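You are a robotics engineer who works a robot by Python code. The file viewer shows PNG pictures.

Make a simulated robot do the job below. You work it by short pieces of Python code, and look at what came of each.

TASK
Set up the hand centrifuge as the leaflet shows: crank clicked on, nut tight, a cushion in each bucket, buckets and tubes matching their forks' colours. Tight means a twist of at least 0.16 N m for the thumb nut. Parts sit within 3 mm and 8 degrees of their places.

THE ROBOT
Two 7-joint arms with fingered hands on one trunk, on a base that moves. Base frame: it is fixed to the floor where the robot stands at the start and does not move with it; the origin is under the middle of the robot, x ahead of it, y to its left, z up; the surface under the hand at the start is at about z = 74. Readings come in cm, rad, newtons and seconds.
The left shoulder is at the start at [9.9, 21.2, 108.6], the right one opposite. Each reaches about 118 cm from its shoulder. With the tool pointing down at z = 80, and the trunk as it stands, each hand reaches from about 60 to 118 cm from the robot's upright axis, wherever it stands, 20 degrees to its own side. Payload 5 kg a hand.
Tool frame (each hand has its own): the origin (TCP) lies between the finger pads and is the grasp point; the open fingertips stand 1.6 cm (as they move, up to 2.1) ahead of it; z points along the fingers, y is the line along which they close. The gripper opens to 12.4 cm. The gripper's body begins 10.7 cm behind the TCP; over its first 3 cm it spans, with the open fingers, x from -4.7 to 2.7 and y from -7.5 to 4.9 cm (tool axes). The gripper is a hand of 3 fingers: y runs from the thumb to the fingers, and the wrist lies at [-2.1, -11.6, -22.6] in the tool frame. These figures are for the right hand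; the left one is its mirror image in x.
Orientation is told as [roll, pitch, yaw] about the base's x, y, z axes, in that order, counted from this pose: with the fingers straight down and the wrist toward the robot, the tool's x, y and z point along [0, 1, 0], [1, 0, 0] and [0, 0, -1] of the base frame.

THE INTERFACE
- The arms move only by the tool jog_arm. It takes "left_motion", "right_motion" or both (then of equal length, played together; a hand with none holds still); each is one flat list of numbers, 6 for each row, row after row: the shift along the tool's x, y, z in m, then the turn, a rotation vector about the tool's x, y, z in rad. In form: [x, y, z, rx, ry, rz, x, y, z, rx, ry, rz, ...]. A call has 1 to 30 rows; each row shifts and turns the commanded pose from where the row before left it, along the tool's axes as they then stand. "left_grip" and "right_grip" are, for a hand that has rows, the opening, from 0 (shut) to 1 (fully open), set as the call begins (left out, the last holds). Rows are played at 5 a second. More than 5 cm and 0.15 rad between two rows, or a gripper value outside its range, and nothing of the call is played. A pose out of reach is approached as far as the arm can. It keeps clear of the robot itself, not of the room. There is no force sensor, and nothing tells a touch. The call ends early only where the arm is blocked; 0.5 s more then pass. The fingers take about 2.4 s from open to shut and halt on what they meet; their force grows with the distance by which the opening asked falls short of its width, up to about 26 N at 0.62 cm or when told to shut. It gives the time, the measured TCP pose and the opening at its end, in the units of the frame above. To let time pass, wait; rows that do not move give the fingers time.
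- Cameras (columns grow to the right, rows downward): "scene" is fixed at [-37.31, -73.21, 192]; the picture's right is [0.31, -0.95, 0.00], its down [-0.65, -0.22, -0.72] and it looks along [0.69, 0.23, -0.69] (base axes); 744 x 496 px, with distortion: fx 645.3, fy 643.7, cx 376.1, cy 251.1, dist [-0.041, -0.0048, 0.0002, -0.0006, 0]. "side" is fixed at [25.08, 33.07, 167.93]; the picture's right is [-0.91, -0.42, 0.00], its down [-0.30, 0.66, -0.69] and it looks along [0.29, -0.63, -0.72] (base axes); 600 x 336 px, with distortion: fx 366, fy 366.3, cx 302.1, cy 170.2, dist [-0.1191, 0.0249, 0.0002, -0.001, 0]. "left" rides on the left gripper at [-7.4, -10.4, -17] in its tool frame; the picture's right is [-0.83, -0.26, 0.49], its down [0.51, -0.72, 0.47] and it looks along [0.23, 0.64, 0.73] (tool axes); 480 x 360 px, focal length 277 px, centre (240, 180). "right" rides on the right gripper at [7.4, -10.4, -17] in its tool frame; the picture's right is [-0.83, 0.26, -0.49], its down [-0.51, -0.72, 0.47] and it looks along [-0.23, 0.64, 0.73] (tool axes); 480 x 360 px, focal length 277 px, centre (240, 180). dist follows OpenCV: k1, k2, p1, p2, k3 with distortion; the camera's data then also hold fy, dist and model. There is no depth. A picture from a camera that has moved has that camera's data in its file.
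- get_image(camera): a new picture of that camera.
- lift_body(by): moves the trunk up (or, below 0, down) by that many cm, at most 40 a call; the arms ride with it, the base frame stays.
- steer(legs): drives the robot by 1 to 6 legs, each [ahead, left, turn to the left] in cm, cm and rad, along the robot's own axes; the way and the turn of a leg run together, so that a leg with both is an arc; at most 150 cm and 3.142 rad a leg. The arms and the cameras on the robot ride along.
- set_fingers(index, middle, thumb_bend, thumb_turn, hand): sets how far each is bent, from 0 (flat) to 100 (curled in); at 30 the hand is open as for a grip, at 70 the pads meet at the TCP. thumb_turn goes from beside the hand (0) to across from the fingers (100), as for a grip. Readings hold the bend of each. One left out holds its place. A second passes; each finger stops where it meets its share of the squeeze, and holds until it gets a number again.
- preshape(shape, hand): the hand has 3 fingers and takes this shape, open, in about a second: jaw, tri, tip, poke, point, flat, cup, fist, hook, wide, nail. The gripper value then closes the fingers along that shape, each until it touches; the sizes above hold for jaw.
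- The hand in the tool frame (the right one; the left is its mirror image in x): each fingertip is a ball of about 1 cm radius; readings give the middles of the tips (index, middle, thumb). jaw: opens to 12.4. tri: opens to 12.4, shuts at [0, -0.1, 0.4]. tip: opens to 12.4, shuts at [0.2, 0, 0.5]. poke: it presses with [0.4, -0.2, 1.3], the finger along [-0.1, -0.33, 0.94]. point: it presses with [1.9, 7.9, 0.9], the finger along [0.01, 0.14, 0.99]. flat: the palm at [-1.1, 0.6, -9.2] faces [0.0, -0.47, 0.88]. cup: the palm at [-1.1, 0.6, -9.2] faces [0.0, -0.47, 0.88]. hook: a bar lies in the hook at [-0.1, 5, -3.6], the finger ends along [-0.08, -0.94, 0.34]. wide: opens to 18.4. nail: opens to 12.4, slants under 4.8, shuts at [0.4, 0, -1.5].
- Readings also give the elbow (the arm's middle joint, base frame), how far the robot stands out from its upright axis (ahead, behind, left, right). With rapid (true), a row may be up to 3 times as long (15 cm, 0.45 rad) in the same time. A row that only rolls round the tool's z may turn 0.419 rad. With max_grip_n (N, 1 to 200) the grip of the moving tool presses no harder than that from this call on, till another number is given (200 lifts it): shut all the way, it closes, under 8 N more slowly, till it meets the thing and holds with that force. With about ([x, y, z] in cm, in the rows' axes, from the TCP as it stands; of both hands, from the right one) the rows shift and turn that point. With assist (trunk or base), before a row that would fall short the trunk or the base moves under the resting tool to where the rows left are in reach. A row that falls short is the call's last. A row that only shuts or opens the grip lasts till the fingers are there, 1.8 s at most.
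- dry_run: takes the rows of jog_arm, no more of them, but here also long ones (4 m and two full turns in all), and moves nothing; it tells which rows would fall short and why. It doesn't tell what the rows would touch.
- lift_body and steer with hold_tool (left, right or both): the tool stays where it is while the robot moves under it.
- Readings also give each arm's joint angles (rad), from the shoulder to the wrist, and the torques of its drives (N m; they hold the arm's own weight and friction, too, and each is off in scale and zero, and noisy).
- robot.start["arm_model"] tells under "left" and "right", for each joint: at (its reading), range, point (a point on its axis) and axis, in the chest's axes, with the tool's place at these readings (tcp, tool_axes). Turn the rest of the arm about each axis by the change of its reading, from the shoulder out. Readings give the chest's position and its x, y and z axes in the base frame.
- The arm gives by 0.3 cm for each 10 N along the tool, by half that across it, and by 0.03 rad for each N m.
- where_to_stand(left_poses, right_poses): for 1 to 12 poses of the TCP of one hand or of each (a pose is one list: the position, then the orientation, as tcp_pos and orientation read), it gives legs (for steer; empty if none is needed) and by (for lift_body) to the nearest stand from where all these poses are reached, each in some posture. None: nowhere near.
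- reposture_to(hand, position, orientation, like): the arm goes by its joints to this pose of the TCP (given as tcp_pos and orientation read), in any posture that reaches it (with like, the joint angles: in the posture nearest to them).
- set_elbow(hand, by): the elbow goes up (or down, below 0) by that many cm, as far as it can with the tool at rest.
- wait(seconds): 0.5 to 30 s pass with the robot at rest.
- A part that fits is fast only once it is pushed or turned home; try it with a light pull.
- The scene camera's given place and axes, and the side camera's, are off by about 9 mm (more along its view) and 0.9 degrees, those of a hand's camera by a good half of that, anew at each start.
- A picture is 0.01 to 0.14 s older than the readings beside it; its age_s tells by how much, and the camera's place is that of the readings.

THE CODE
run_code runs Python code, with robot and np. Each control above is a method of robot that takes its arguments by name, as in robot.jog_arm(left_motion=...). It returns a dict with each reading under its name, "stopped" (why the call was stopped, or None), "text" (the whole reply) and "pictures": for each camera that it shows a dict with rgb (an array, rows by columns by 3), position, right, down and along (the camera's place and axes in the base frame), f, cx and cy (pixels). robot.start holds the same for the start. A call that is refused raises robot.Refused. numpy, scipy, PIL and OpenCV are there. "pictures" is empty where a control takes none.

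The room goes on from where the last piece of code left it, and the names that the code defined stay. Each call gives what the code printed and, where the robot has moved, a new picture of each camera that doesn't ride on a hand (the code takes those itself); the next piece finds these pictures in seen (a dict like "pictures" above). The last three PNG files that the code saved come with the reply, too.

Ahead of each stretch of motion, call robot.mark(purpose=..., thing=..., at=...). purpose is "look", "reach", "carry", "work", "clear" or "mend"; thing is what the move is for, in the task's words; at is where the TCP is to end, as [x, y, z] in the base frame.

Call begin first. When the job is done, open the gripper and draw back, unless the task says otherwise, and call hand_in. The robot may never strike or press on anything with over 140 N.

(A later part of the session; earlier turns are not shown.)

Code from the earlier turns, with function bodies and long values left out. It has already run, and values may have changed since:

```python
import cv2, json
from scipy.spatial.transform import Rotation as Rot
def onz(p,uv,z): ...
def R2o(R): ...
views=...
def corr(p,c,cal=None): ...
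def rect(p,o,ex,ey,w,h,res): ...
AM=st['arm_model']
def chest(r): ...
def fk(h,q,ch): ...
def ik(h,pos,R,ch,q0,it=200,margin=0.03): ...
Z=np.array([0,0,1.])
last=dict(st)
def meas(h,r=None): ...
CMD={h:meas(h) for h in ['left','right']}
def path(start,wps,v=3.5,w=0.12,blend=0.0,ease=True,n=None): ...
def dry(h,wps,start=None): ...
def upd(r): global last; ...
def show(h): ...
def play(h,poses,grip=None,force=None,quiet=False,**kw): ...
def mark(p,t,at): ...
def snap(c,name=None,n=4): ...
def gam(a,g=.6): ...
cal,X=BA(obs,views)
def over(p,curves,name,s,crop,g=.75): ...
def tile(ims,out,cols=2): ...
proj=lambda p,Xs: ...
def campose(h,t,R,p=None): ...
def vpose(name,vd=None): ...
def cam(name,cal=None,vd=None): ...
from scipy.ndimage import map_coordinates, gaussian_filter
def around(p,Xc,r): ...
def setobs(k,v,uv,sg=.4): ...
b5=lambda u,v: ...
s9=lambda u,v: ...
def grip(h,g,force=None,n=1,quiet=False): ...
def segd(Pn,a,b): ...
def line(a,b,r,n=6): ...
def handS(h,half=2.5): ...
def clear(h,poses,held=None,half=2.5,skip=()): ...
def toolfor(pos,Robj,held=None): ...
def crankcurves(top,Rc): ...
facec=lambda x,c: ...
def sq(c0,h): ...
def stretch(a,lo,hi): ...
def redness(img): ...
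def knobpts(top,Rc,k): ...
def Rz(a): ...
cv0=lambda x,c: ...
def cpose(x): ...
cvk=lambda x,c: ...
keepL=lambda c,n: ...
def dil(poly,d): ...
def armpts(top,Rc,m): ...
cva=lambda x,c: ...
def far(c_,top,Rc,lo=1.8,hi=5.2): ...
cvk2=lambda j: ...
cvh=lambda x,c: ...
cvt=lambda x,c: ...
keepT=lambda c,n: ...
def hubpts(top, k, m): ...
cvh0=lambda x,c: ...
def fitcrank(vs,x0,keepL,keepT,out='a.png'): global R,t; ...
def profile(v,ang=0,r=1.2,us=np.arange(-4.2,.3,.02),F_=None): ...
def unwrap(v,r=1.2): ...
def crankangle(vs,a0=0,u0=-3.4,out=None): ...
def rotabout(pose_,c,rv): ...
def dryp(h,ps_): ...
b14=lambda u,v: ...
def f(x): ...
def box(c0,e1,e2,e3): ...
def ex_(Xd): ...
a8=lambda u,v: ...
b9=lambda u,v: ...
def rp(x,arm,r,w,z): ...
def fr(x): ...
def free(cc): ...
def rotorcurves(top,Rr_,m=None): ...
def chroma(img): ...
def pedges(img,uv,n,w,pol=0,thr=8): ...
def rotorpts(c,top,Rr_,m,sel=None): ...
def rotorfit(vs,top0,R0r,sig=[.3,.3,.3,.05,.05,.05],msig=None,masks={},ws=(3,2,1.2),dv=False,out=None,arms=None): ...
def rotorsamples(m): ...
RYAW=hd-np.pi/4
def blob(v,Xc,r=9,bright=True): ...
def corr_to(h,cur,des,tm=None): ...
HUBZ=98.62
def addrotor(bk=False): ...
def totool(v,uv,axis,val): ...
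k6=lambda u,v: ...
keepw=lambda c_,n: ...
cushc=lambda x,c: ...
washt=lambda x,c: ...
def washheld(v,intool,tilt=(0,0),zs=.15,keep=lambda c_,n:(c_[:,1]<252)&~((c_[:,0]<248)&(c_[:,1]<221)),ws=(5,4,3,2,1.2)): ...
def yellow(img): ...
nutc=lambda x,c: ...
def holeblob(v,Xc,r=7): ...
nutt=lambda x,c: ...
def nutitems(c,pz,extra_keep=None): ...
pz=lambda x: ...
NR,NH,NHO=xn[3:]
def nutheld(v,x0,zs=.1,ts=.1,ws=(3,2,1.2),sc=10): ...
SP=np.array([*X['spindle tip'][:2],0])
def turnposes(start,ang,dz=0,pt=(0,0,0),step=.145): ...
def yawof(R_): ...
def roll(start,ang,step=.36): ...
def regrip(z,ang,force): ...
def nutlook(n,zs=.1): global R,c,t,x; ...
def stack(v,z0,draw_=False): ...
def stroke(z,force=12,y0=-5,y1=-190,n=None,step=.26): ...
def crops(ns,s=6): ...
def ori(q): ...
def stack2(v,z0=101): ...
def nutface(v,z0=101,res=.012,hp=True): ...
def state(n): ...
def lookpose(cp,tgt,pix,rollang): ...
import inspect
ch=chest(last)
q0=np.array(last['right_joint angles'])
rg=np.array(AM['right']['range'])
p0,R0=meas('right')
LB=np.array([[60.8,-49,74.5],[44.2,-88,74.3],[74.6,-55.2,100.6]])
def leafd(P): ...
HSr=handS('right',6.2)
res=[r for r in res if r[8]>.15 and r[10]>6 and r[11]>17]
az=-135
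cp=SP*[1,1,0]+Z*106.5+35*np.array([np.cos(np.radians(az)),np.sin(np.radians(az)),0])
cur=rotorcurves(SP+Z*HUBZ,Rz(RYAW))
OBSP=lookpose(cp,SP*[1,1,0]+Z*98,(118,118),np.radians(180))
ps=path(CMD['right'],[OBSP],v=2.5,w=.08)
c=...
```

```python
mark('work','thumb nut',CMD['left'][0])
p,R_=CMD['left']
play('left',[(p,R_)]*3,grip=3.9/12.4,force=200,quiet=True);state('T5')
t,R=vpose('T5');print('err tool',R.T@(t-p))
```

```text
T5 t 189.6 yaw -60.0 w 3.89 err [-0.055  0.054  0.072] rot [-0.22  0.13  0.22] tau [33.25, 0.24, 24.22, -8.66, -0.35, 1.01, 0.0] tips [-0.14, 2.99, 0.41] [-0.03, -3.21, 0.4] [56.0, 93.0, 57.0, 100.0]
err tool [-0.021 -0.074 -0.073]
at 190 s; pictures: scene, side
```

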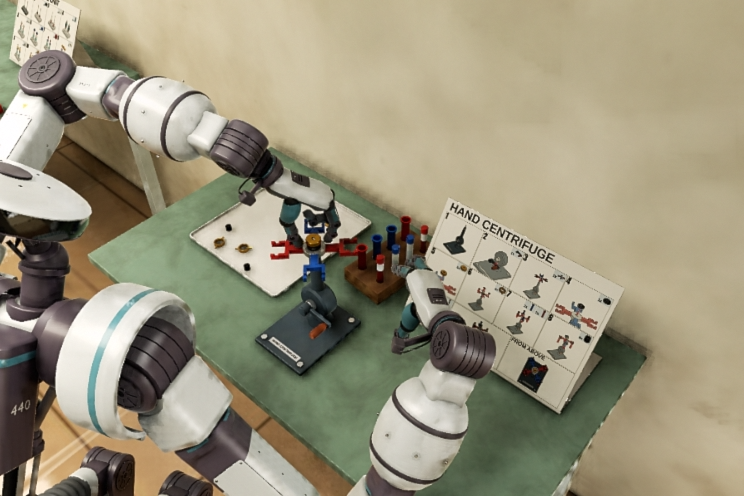

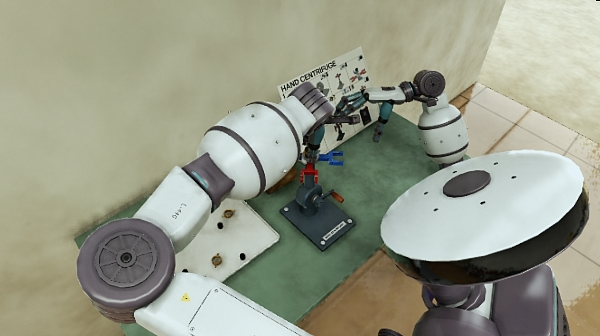

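```python
snap('right','R2',n=6)
p,R_=CMD['left'];p=p+R_@[0.08,0,0]
play('left',[(p,R_)]*5,grip=0,force=22,quiet=True);state('T6')
play('left',roll(CMD['left'],np.radians(30),.1),quiet=True);state('T7');snap('right','R3',n=6)
ims=[over(cam(v),[],None,10,around(cam(v),SP+Z*100,35),g=.7) for v in ['R2','R3']]+[over(cam(v),[],None,10,around(cam(v),SP+Z*101,35),g=.6) for v in ['T6','T7']]
tile(ims,'a.png')
```

```text
T6 t 191.8 yaw -60.0 w 2.51 err [-0.081 -0.006  0.036] rot [-0.3   0.16  0.19] tau [34.03, 1.08, 23.12, -8.88, -0.48, 0.45, 0.06] tips [-0.18, 2.1, 0.42] [0.01, -2.4, 0.31] [62.0, 100.0, 61.0, 100.0]
T7 t 193.6 yaw -90.0 w 2.56 err [-0.342 -0.06  -0.018] rot [-0.09 -0.02  0.09] tau [34.09, 1.04, 25.41, -6.89, -1.06, 0.57, -0.36] tips [-0.18, 2.1, 0.42] [-0.35, -2.17, 0.37] [62.0, 100.0, 62.0, 100.0]
at 194 s; pictures: scene, side, a.png
```

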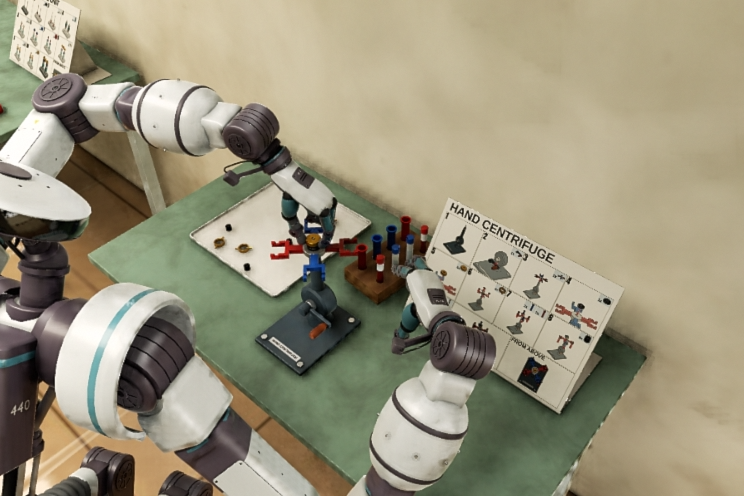

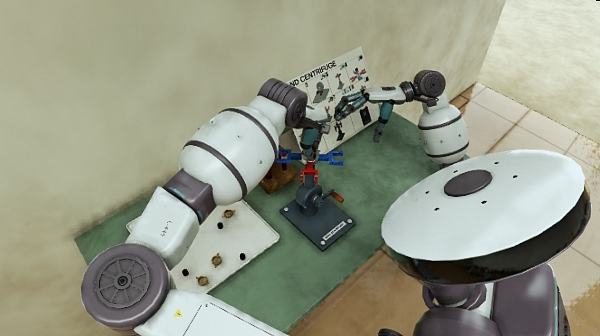

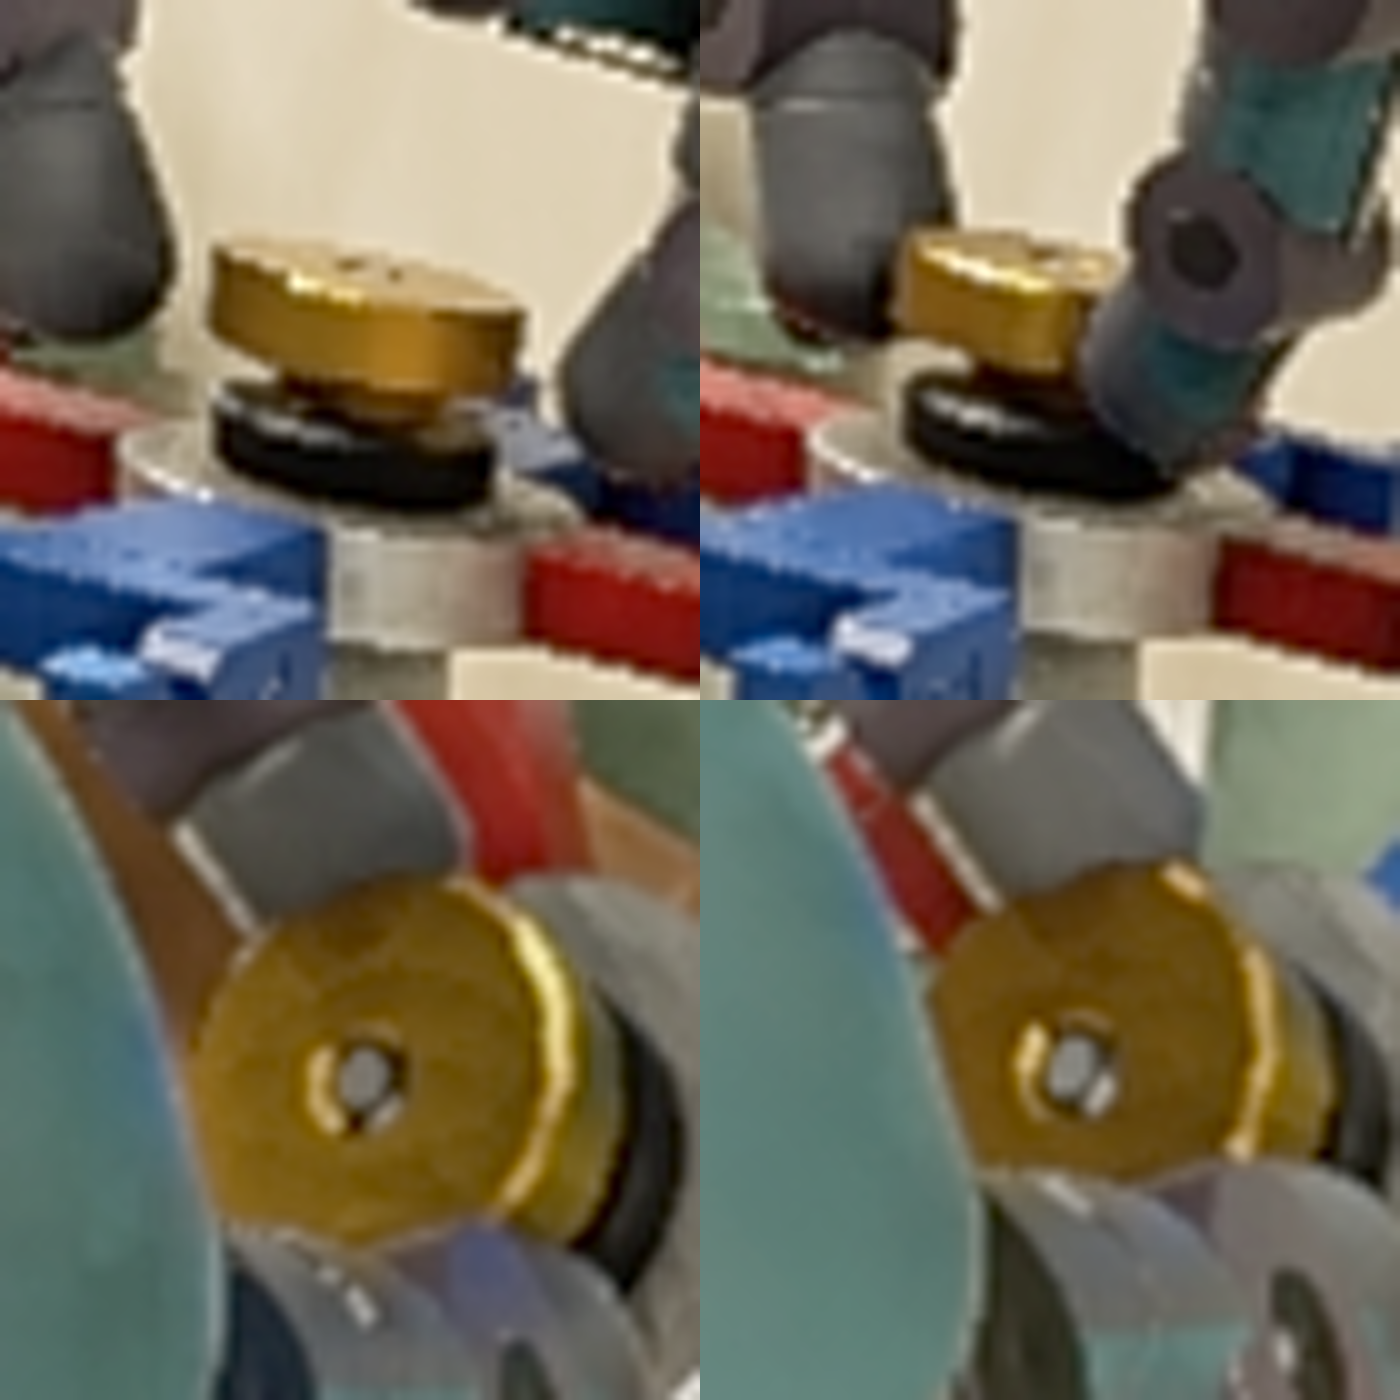

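```python
def wrench(dtau,q,ch_,at,sig=[1,1,.7,.5,.15,.15,.05]):
    T,Rt,pts,axs=fk('left',np.array(q),ch_)
    J=np.vstack([np.cross(axs,(at-pts)/100).T,axs.T]) # 6x7
    A=J.T/np.array(sig)[:,None];b=np.array(dtau)/sig
    pr=np.diag(1/np.array([15,15,15,.08,.08,1.]))
    A2=np.vstack([A,pr]);w=np.linalg.lstsq(A2,np.r_[b,np.zeros(6)],rcond=None)[0];sd=np.sqrt(np.diag(np.linalg.inv(A2.T@A2)))
    return w.round(3),sd.round(3),(A@w-b).round(1)
qT4=[2.55, 0.115, -1.555, 1.922, 1.421, -1.054, 0.906]
at=SP+Z*100.4
for a in ([34.51, 4.85, 23.29, -10.58, -1.72, -0.69, -0.39],[30.72, 5.18, 23.28, -10.46, -1.58, -1.03, -0.27]):
    print(wrench(np.array(a)-np.array([33.25, 0.24, 24.22, -8.66, -0.35, 1.01, 0.0]),qT4,chest(last),at))
tauT7=np.array(last['left_joint torques']);qT7=last['left_joint angles']
```

```text
(array([ 5.896,  5.163,  1.686,  0.   , -0.047,  0.013]), array([0.607, 0.918, 1.209, 0.079, 0.077, 0.077]), array([ 0. ,  0.5, -0.5, -1.7,  1.3,  0.4, -0.2]))
(array([ 5.945,  5.398, -0.23 , -0.004, -0.038,  0.197]), array([0.607, 0.918, 1.209, 0.079, 0.077, 0.077]), array([ 3. ,  0.1, -2.1, -1.6,  1.4,  0.7, -0.2]))
at 194 s; pictures: none, as the robot has not moved
```

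```python
for i in range(3):
    r=robot.get_image(camera='left');print([k for k in r.keys()] if i==0 else '',r.get('left_joint torques'),r.get('clock'))
```

```text
['stopped', 'text', 'taken', 'pictures'] None None
 None None
 None None
at 194 s; pictures: none, as the robot has not moved
```

```python
TT=[tauT7]
for i in range(3):
    r=upd(robot.wait(seconds=.5));TT.append(r['left_joint torques']);print(r['clock'],r['left_joint torques'],r['left_fingertips'][0],r['left_fingertips'][2],r['left_tcp_pos'],r['right_joint torques'])
```

```text
194.1 [35.43, 1.13, 24.84, -10.11, -0.96, 0.35, -0.24] [-0.18, 2.1, 0.42] [-0.35, -2.17, 0.37] [52.2, -31.78, 100.75] [5.03, 32.25, 5.91, 7.82, 0.76, 1.67, -0.09]
194.6 [35.97, -0.1, 24.81, -8.11, -1.22, 0.47, -0.29] [-0.18, 2.1, 0.42] [-0.35, -2.17, 0.37] [52.19, -31.78, 100.75] [3.55, 31.7, 4.94, 6.93, 0.84, 1.74, -0.21]
195.1 [36.07, 1.16, 24.18, -9.1, -1.47, 0.65, -0.38] [-0.45, 2.09, 0.52] [-0.33, -2.11, 0.29] [52.16, -31.76, 100.74] [4.1, 31.33, 6.74, 6.98, 0.77, 1.62, -0.03]
at 195 s; pictures: scene, side
```

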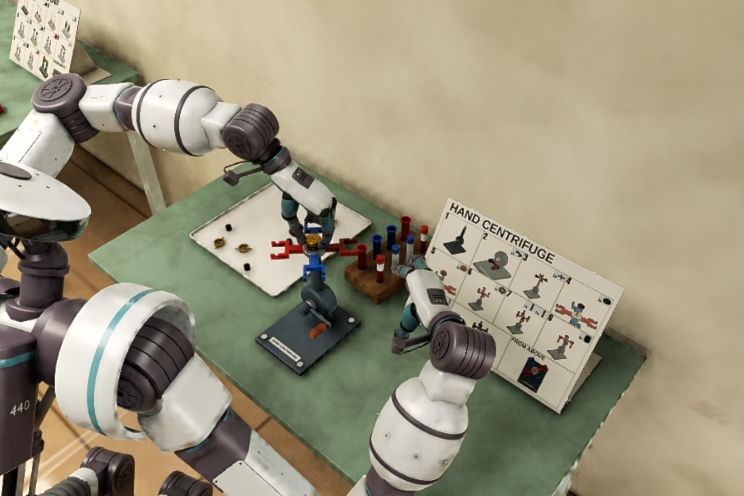

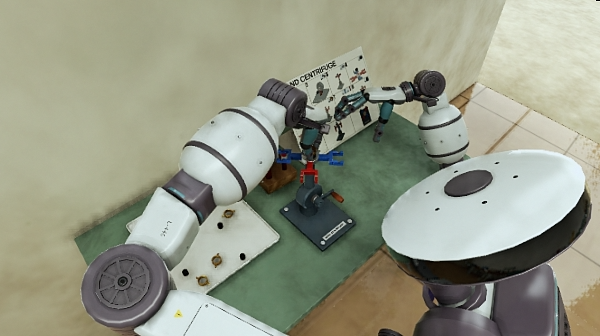

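```python
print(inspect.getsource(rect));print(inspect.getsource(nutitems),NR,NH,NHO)
def nutrect(v,z=101.0,r=2.1,n=420,g=.6):
    c=cam(v);uv0=holeblob(v,np.array([*SP[:2],z]),8);o=onz(c,uv0,z)
    xs=np.linspace(-r,r,n);Xg,Yg=np.meshgrid(xs,xs)
    P=o+np.c_[-Yg.ravel(),-Xg.ravel(),0*Xg.ravel()];uv=proj(c,P)
    a=np.stack([map_coordinates(c['rgb'][...,k].astype(float),[uv[:,1],uv[:,0]],order=3,mode='nearest').reshape(n,n) for k in range(3)],-1)
    a=gam(np.clip(a,0,255).astype(np.uint8),g).copy();cv2.putText(a,v,(5,20),0,.7,(255,255,255),2);return a
snap('left','T8',n=12)
tile([nutrect(v) for v in ['N3','N4','N5','N6','N7','T0','T1','T2','T5','T6','T7','T8']],'a.png',4)
```

```text
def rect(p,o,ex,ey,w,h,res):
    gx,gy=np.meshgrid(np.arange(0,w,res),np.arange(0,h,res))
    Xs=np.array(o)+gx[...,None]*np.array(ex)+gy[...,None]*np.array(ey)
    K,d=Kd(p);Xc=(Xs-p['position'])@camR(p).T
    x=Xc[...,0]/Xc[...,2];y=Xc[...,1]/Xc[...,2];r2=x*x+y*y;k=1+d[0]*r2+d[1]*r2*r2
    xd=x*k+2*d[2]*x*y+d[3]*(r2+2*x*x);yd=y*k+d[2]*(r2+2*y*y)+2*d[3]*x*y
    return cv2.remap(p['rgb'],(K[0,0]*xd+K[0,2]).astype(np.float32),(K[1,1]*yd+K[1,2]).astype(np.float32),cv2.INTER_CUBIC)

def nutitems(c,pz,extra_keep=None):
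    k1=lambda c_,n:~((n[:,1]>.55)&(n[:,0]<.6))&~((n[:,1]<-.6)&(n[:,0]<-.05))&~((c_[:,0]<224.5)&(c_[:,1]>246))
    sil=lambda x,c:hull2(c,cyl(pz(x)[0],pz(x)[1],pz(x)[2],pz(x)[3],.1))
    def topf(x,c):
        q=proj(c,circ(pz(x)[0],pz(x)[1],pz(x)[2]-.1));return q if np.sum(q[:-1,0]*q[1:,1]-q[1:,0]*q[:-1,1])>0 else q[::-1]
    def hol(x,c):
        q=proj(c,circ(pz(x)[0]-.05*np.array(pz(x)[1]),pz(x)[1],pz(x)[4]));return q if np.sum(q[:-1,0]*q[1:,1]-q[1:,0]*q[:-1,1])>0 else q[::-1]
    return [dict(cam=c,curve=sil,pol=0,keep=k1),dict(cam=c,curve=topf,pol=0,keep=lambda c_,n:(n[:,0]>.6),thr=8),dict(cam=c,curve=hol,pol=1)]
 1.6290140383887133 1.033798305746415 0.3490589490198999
at 195 s; pictures: a.png
```

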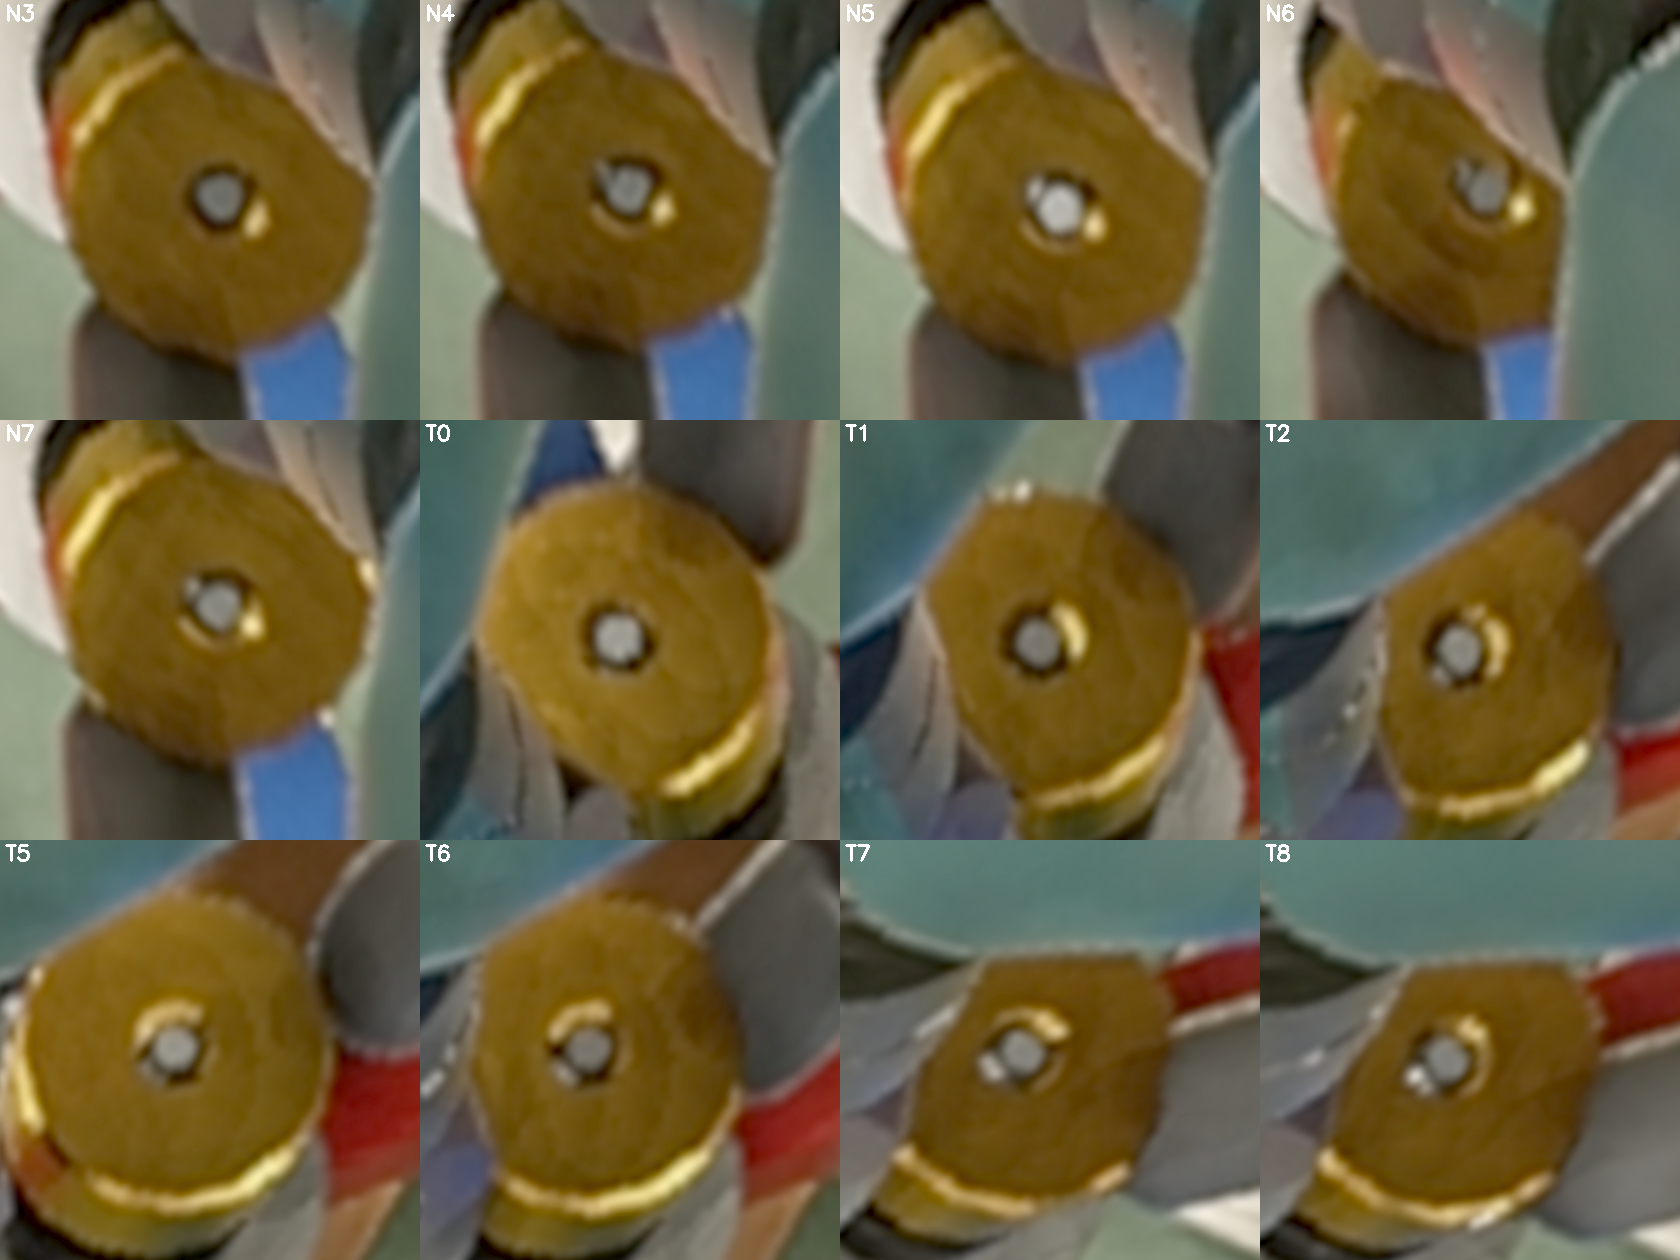

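```python
mark('work','thumb nut',CMD['left'][0])
r=upd(robot.preshape(shape='tri',hand='left'));show('left')
snap('right','R4',n=12);snap('left','T9',n=4)
print(wrench(np.mean(TT[2:],0)-np.array(last['left_joint torques']),qT7,chest(last),at),wrench(np.mean(TT[:2],0)-np.array(last['left_joint torques']),qT7,chest(last),at))
ims=[over(cam(v),[],None,10,around(cam('R2'),SP+Z*100,35),g=.7) for v in ['R2','R4']]
tile(ims,'a.png');over(cam('T9'),[],'b.png',2,(0,0,480,360))
```

```text
left t 196.0 pos [ 52.59 -31.72 100.95] err [ 0.076 -0.048  0.1  ] rot err deg [0.    0.057 0.16 ] w 11.31 
  tips [[-1.09, 6.41, 0.61], [1.27, 6.45, 0.46], [0.07, -6.95, 0.3]] bend [34.0, 34.0, 34.0, 98.0] 
  q [2.4, 0.131, -1.461, 1.806, 1.71, -1.014, 0.145] elb [56.76, 24.09, 118.93] chest [8.12, 0.01, 110.16] 
  tau [34.54, -3.38, 25.7, -6.1, 0.29, 1.15, 0.3]
(array([ 6.73 ,  1.54 , -0.251, -0.002, -0.026, -0.358]), array([0.54 , 0.906, 1.12 , 0.079, 0.077, 0.08 ]), array([-1. , -0.2,  0.3, -1. ,  0.6, -0.1, -0.1])) (array([ 5.898,  2.596,  0.471, -0.009, -0.001, -0.366]), array([0.54 , 0.906, 1.12 , 0.079, 0.077, 0.08 ]), array([ 0.5, -0.7, -0.1, -0.3,  0.1, -0.2,  0. ]))
at 196 s; pictures: scene, side, a.png, b.png
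```

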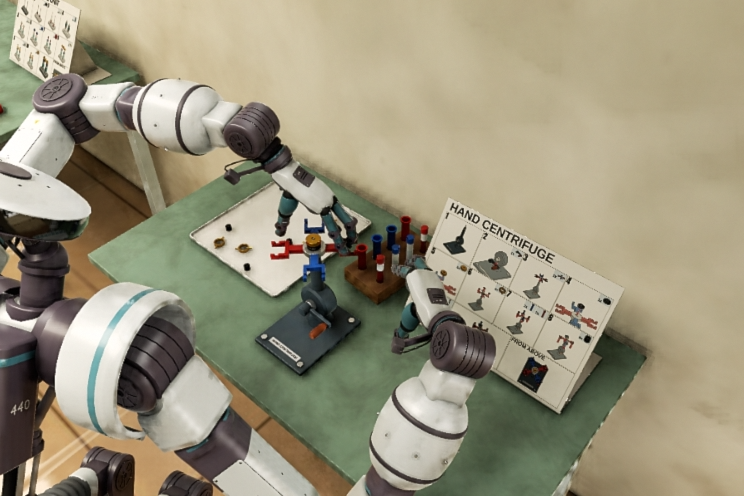

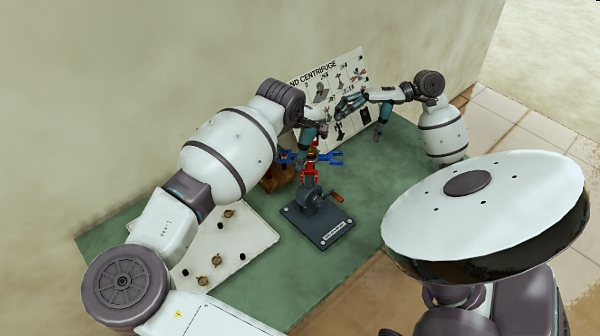

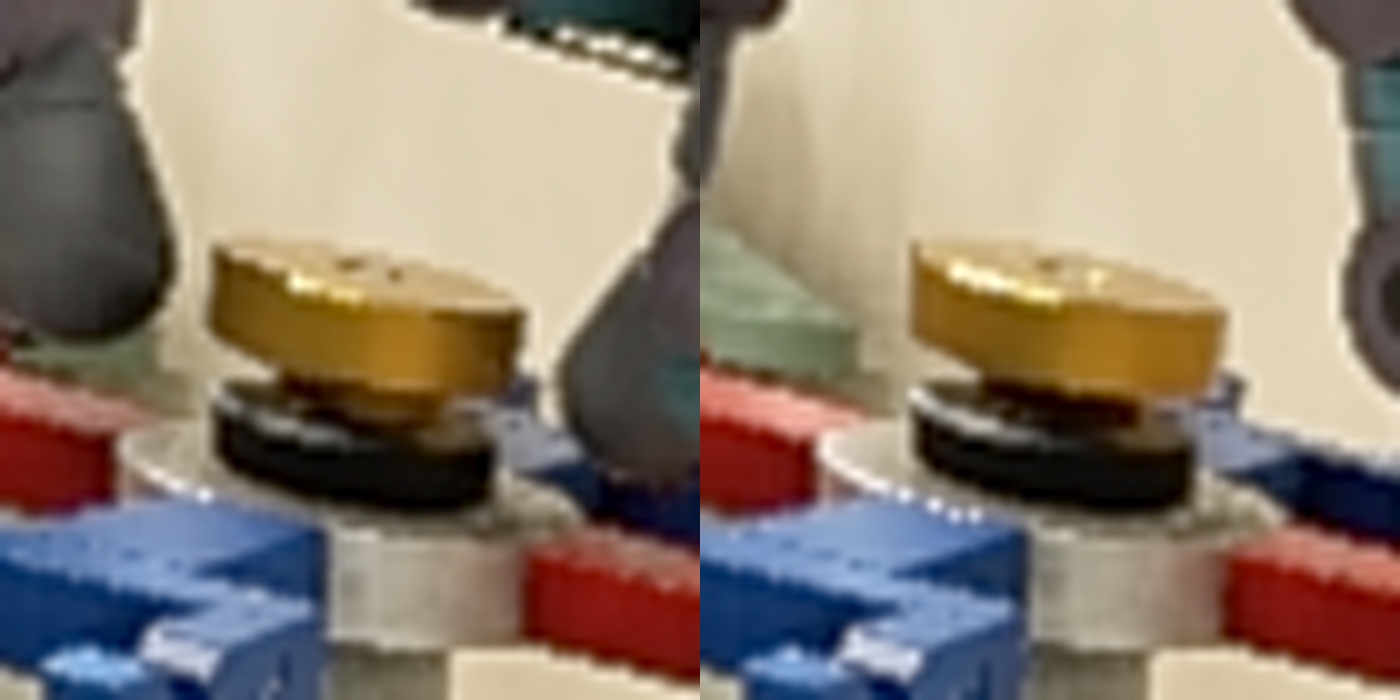

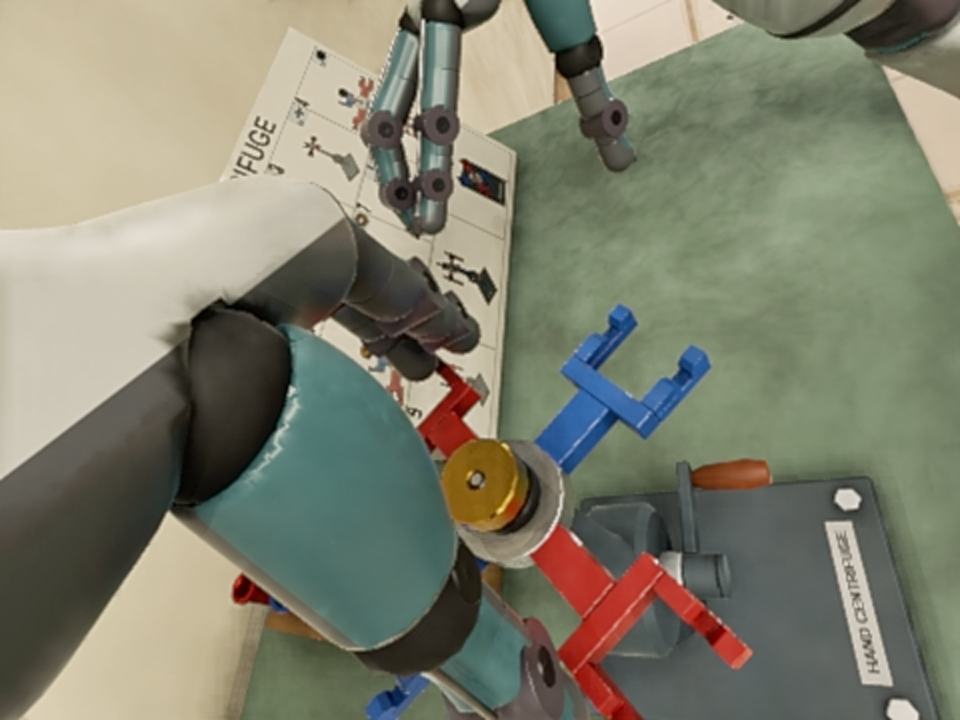

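```python
R_=CMD['left'][1];p=SP+Z*100.85+R_@[-.12,0,0]
play('left',[(p,R_)]*10,grip=0,force=20,quiet=True);state('T10');print(last['left_fingertips'])
play('left',roll(CMD['left'],np.radians(60),.12),quiet=True);state('T11');print(last['left_fingertips']);snap('right','R5',n=6)
TT=[last['left_joint torques']];qT=last['left_joint angles']
ims=[over(cam('R5'),[],None,10,around(cam('R2'),SP+Z*100,35),g=.7)]+[over(cam(v),[],None,10,around(cam(v),SP+Z*101,35),g=.6) for v in ['T10','T11']]
tile(ims,'a.png')
```

```text
T10 t 198.8 yaw -90.0 w 6.09 err [ 0.006 -0.054  0.057] rot [0.04 0.04 0.1 ] tau [34.92, -2.31, 27.28, -6.29, 0.32, 1.24, 0.09] tips [-1.18, 4.06, 0.43] [0.08, -4.16, 0.46] [50.0, 52.0, 49.0, 100.0]
[[-1.18, 4.06, 0.43], [1.16, 3.81, 0.49], [0.08, -4.16, 0.46]]
T11 t 202.4 yaw -150.0 w 1.93 err [-0.364  0.354  0.116] rot [-0.22  0.3   0.41] tau [39.33, -4.75, 26.87, -7.68, -0.03, 3.02, -0.55] tips [-1.24, 1.39, 0.36] [-0.84, -2.18, 0.29] [68.0, 64.0, 62.0, 98.0]
[[-1.24, 1.39, 0.36], [1.2, 1.91, 0.6], [-0.84, -2.18, 0.29]]
at 202 s; pictures: scene, side, a.png
```

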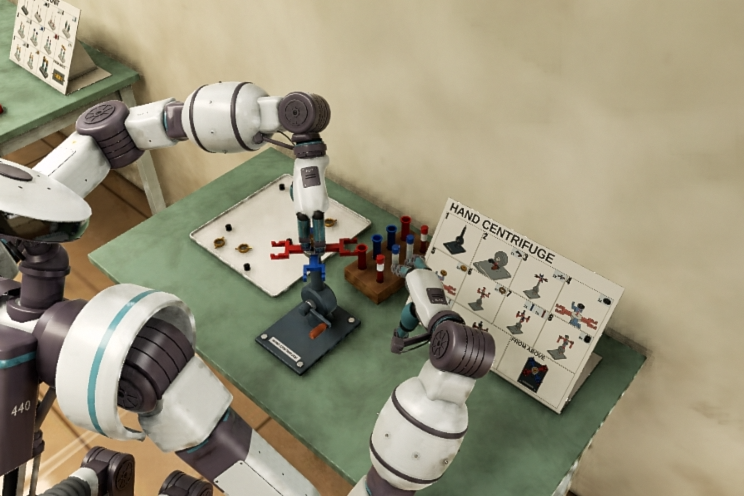

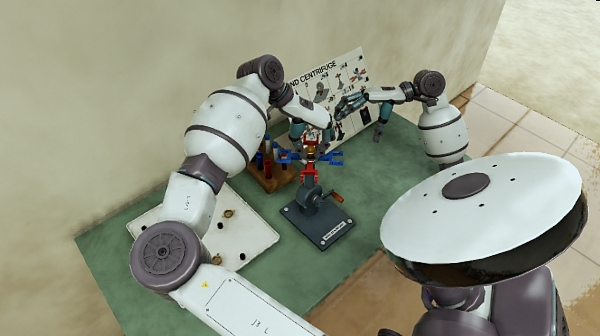

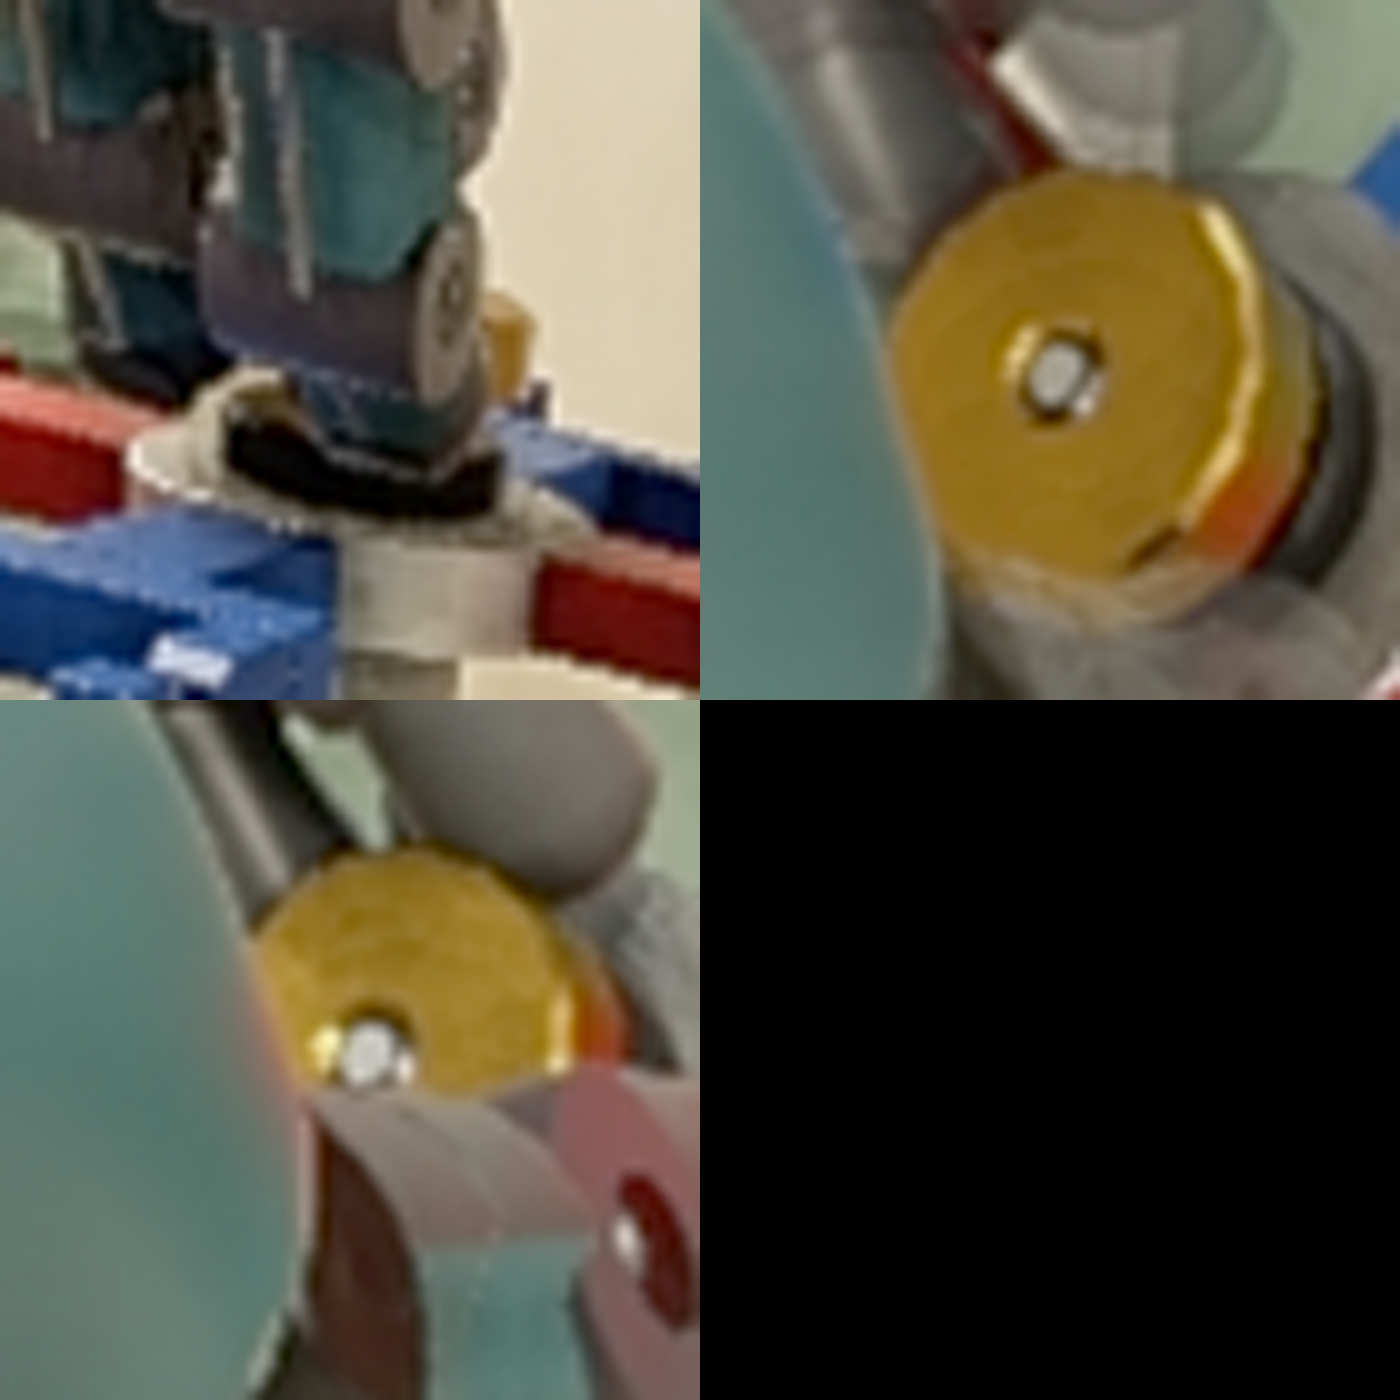

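```python
mark('clear','thumb nut',CMD['left'][0]+Z*4)
play('left',[CMD['left']]*3,grip=4.6/12.4,force=200,quiet=True);state('T12')
T0_=[last['left_joint torques']]
print(wrench(np.mean(TT,0)-np.mean(T0_,0),qT,chest(last),at))
print(stack2('T12') is None, stack2('T9') is None, stack2('T5') is None)
```

```text
T12 t 204.1 yaw -150.0 w 4.63 err [0.011 0.012 0.054] rot [-0.16  0.12  0.39] tau [37.39, -3.64, 23.92, -2.5, 1.59, 0.53, 0.27] tips [-1.18, 3.4, 0.54] [0.05, -3.39, 0.33] [55.0, 55.0, 55.0, 100.0]
(array([ 8.929, -9.824,  4.162,  0.016,  0.018, -0.27 ]), array([0.644, 0.651, 1.06 , 0.079, 0.077, 0.075]), array([ 0.5,  1.7, -0.2,  1.6, -0.3,  0.5, -0. ]))
T12 nut top 101.074 stud over nut -0.093 washer off [-0.17  0.03] hub [0.18 0.1 ]
T9 nut top 101.075 stud over nut -0.105 washer off [-0.14 -0.05] hub [0.13 0.11]
T5 nut top 101.064 stud over nut -0.055 washer off [-0.11 -0.07] hub [-0.06  0.17]
False False False
at 204 s; pictures: scene, side
```

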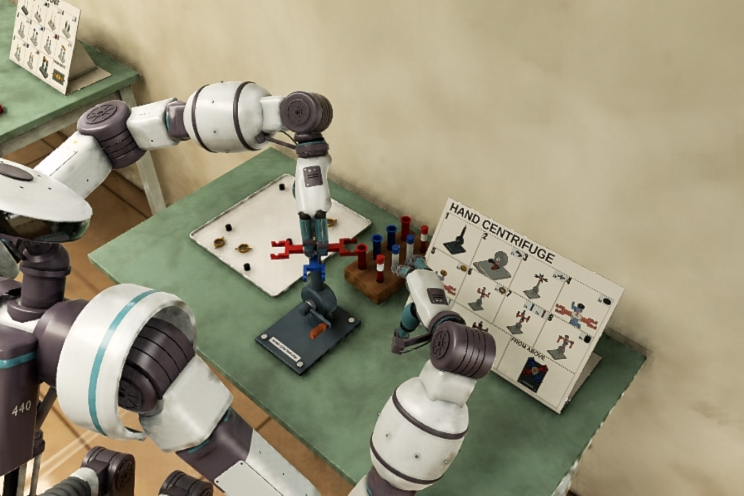

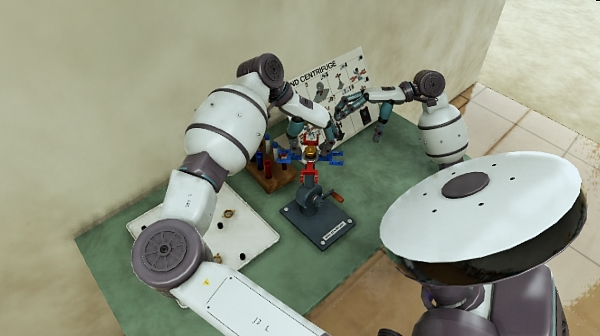

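```python
print({k:v.round(2) for k,v in X.items() if k.startswith('ring') or k.startswith('cush')})
snap('scene','sceneU',n=8);snap('side','sideU',n=8);snap('right','R6',n=12)
RP={'ring1':(69.0,-3.6),'ring2':(69.0,3.45),'ring3':(85.25,-21.34),'ring4':(74.9,-19.33)}
ims=[]
for k,xy in RP.items():
    o=np.array([*xy,74.9]);cand=[]
    for v in views:
        if views[v][0]!='left' or not v.startswith('L'): continue
        c=cam(v);d=o-c['position']
        if d@c['along']<1: continue
        uv=proj(c,o)[0]
        if not(12<uv[0]<468 and 12<uv[1]<348): continue
        a=c['rgb'][int(uv[1])-10:int(uv[1])+11,int(uv[0])-10:int(uv[0])+11].astype(float)
        y=((a[...,0]>1.5*a[...,2]+10)&(a[...,1]>1.2*a[...,2])).sum();wh=(a.min(2)>140).mean()
        if y>25 and wh>.15: cand.append((round(np.linalg.norm(d)),v))
    cand.sort();print(k,cand[:10])
    for v in [q[1] for q in cand[:4]]+['R6','scene0']:
        a=rect(cam(v),o+[3,3,0],[0,-1,0],[-1,0,0],6,6,.02);a=gam(a,.7).copy();cv2.putText(a,k+' '+v,(5,20),0,.6,(255,0,0),2);ims.append(a)
    while len(ims)%6: ims.append(np.zeros((300,300,3),np.uint8))
tile(ims,'a.png',6)
over(cam('R6'),[],'b.png',8,(20,140,220,215),g=.7)
```

```text
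{'cushA': array([62.77, -7.76, 75.29]), 'cushB': array([ 74.58, -14.23,  75.29]), 'ring1': array([69.05, -3.69, 74.96]), 'ring2': array([69.07,  3.38, 74.96]), 'ring3': array([ 85.33, -21.37,  74.95]), 'ring4': array([ 74.94, -19.4 ,  74.94]), 'cushC': array([95.44, -3.04, 75.28]), 'cushD': array([74.83,  3.6 , 75.28])}
ring1 []
ring2 [(65, 'L30'), (65, 'L32'), (65, 'L33'), (65, 'L35'), (66, 'L31')]
ring3 [(57, 'L11')]
ring4 [(41, 'L1'), (49, 'L11'), (58, 'L30')]
at 204 s; pictures: a.png, b.png
```

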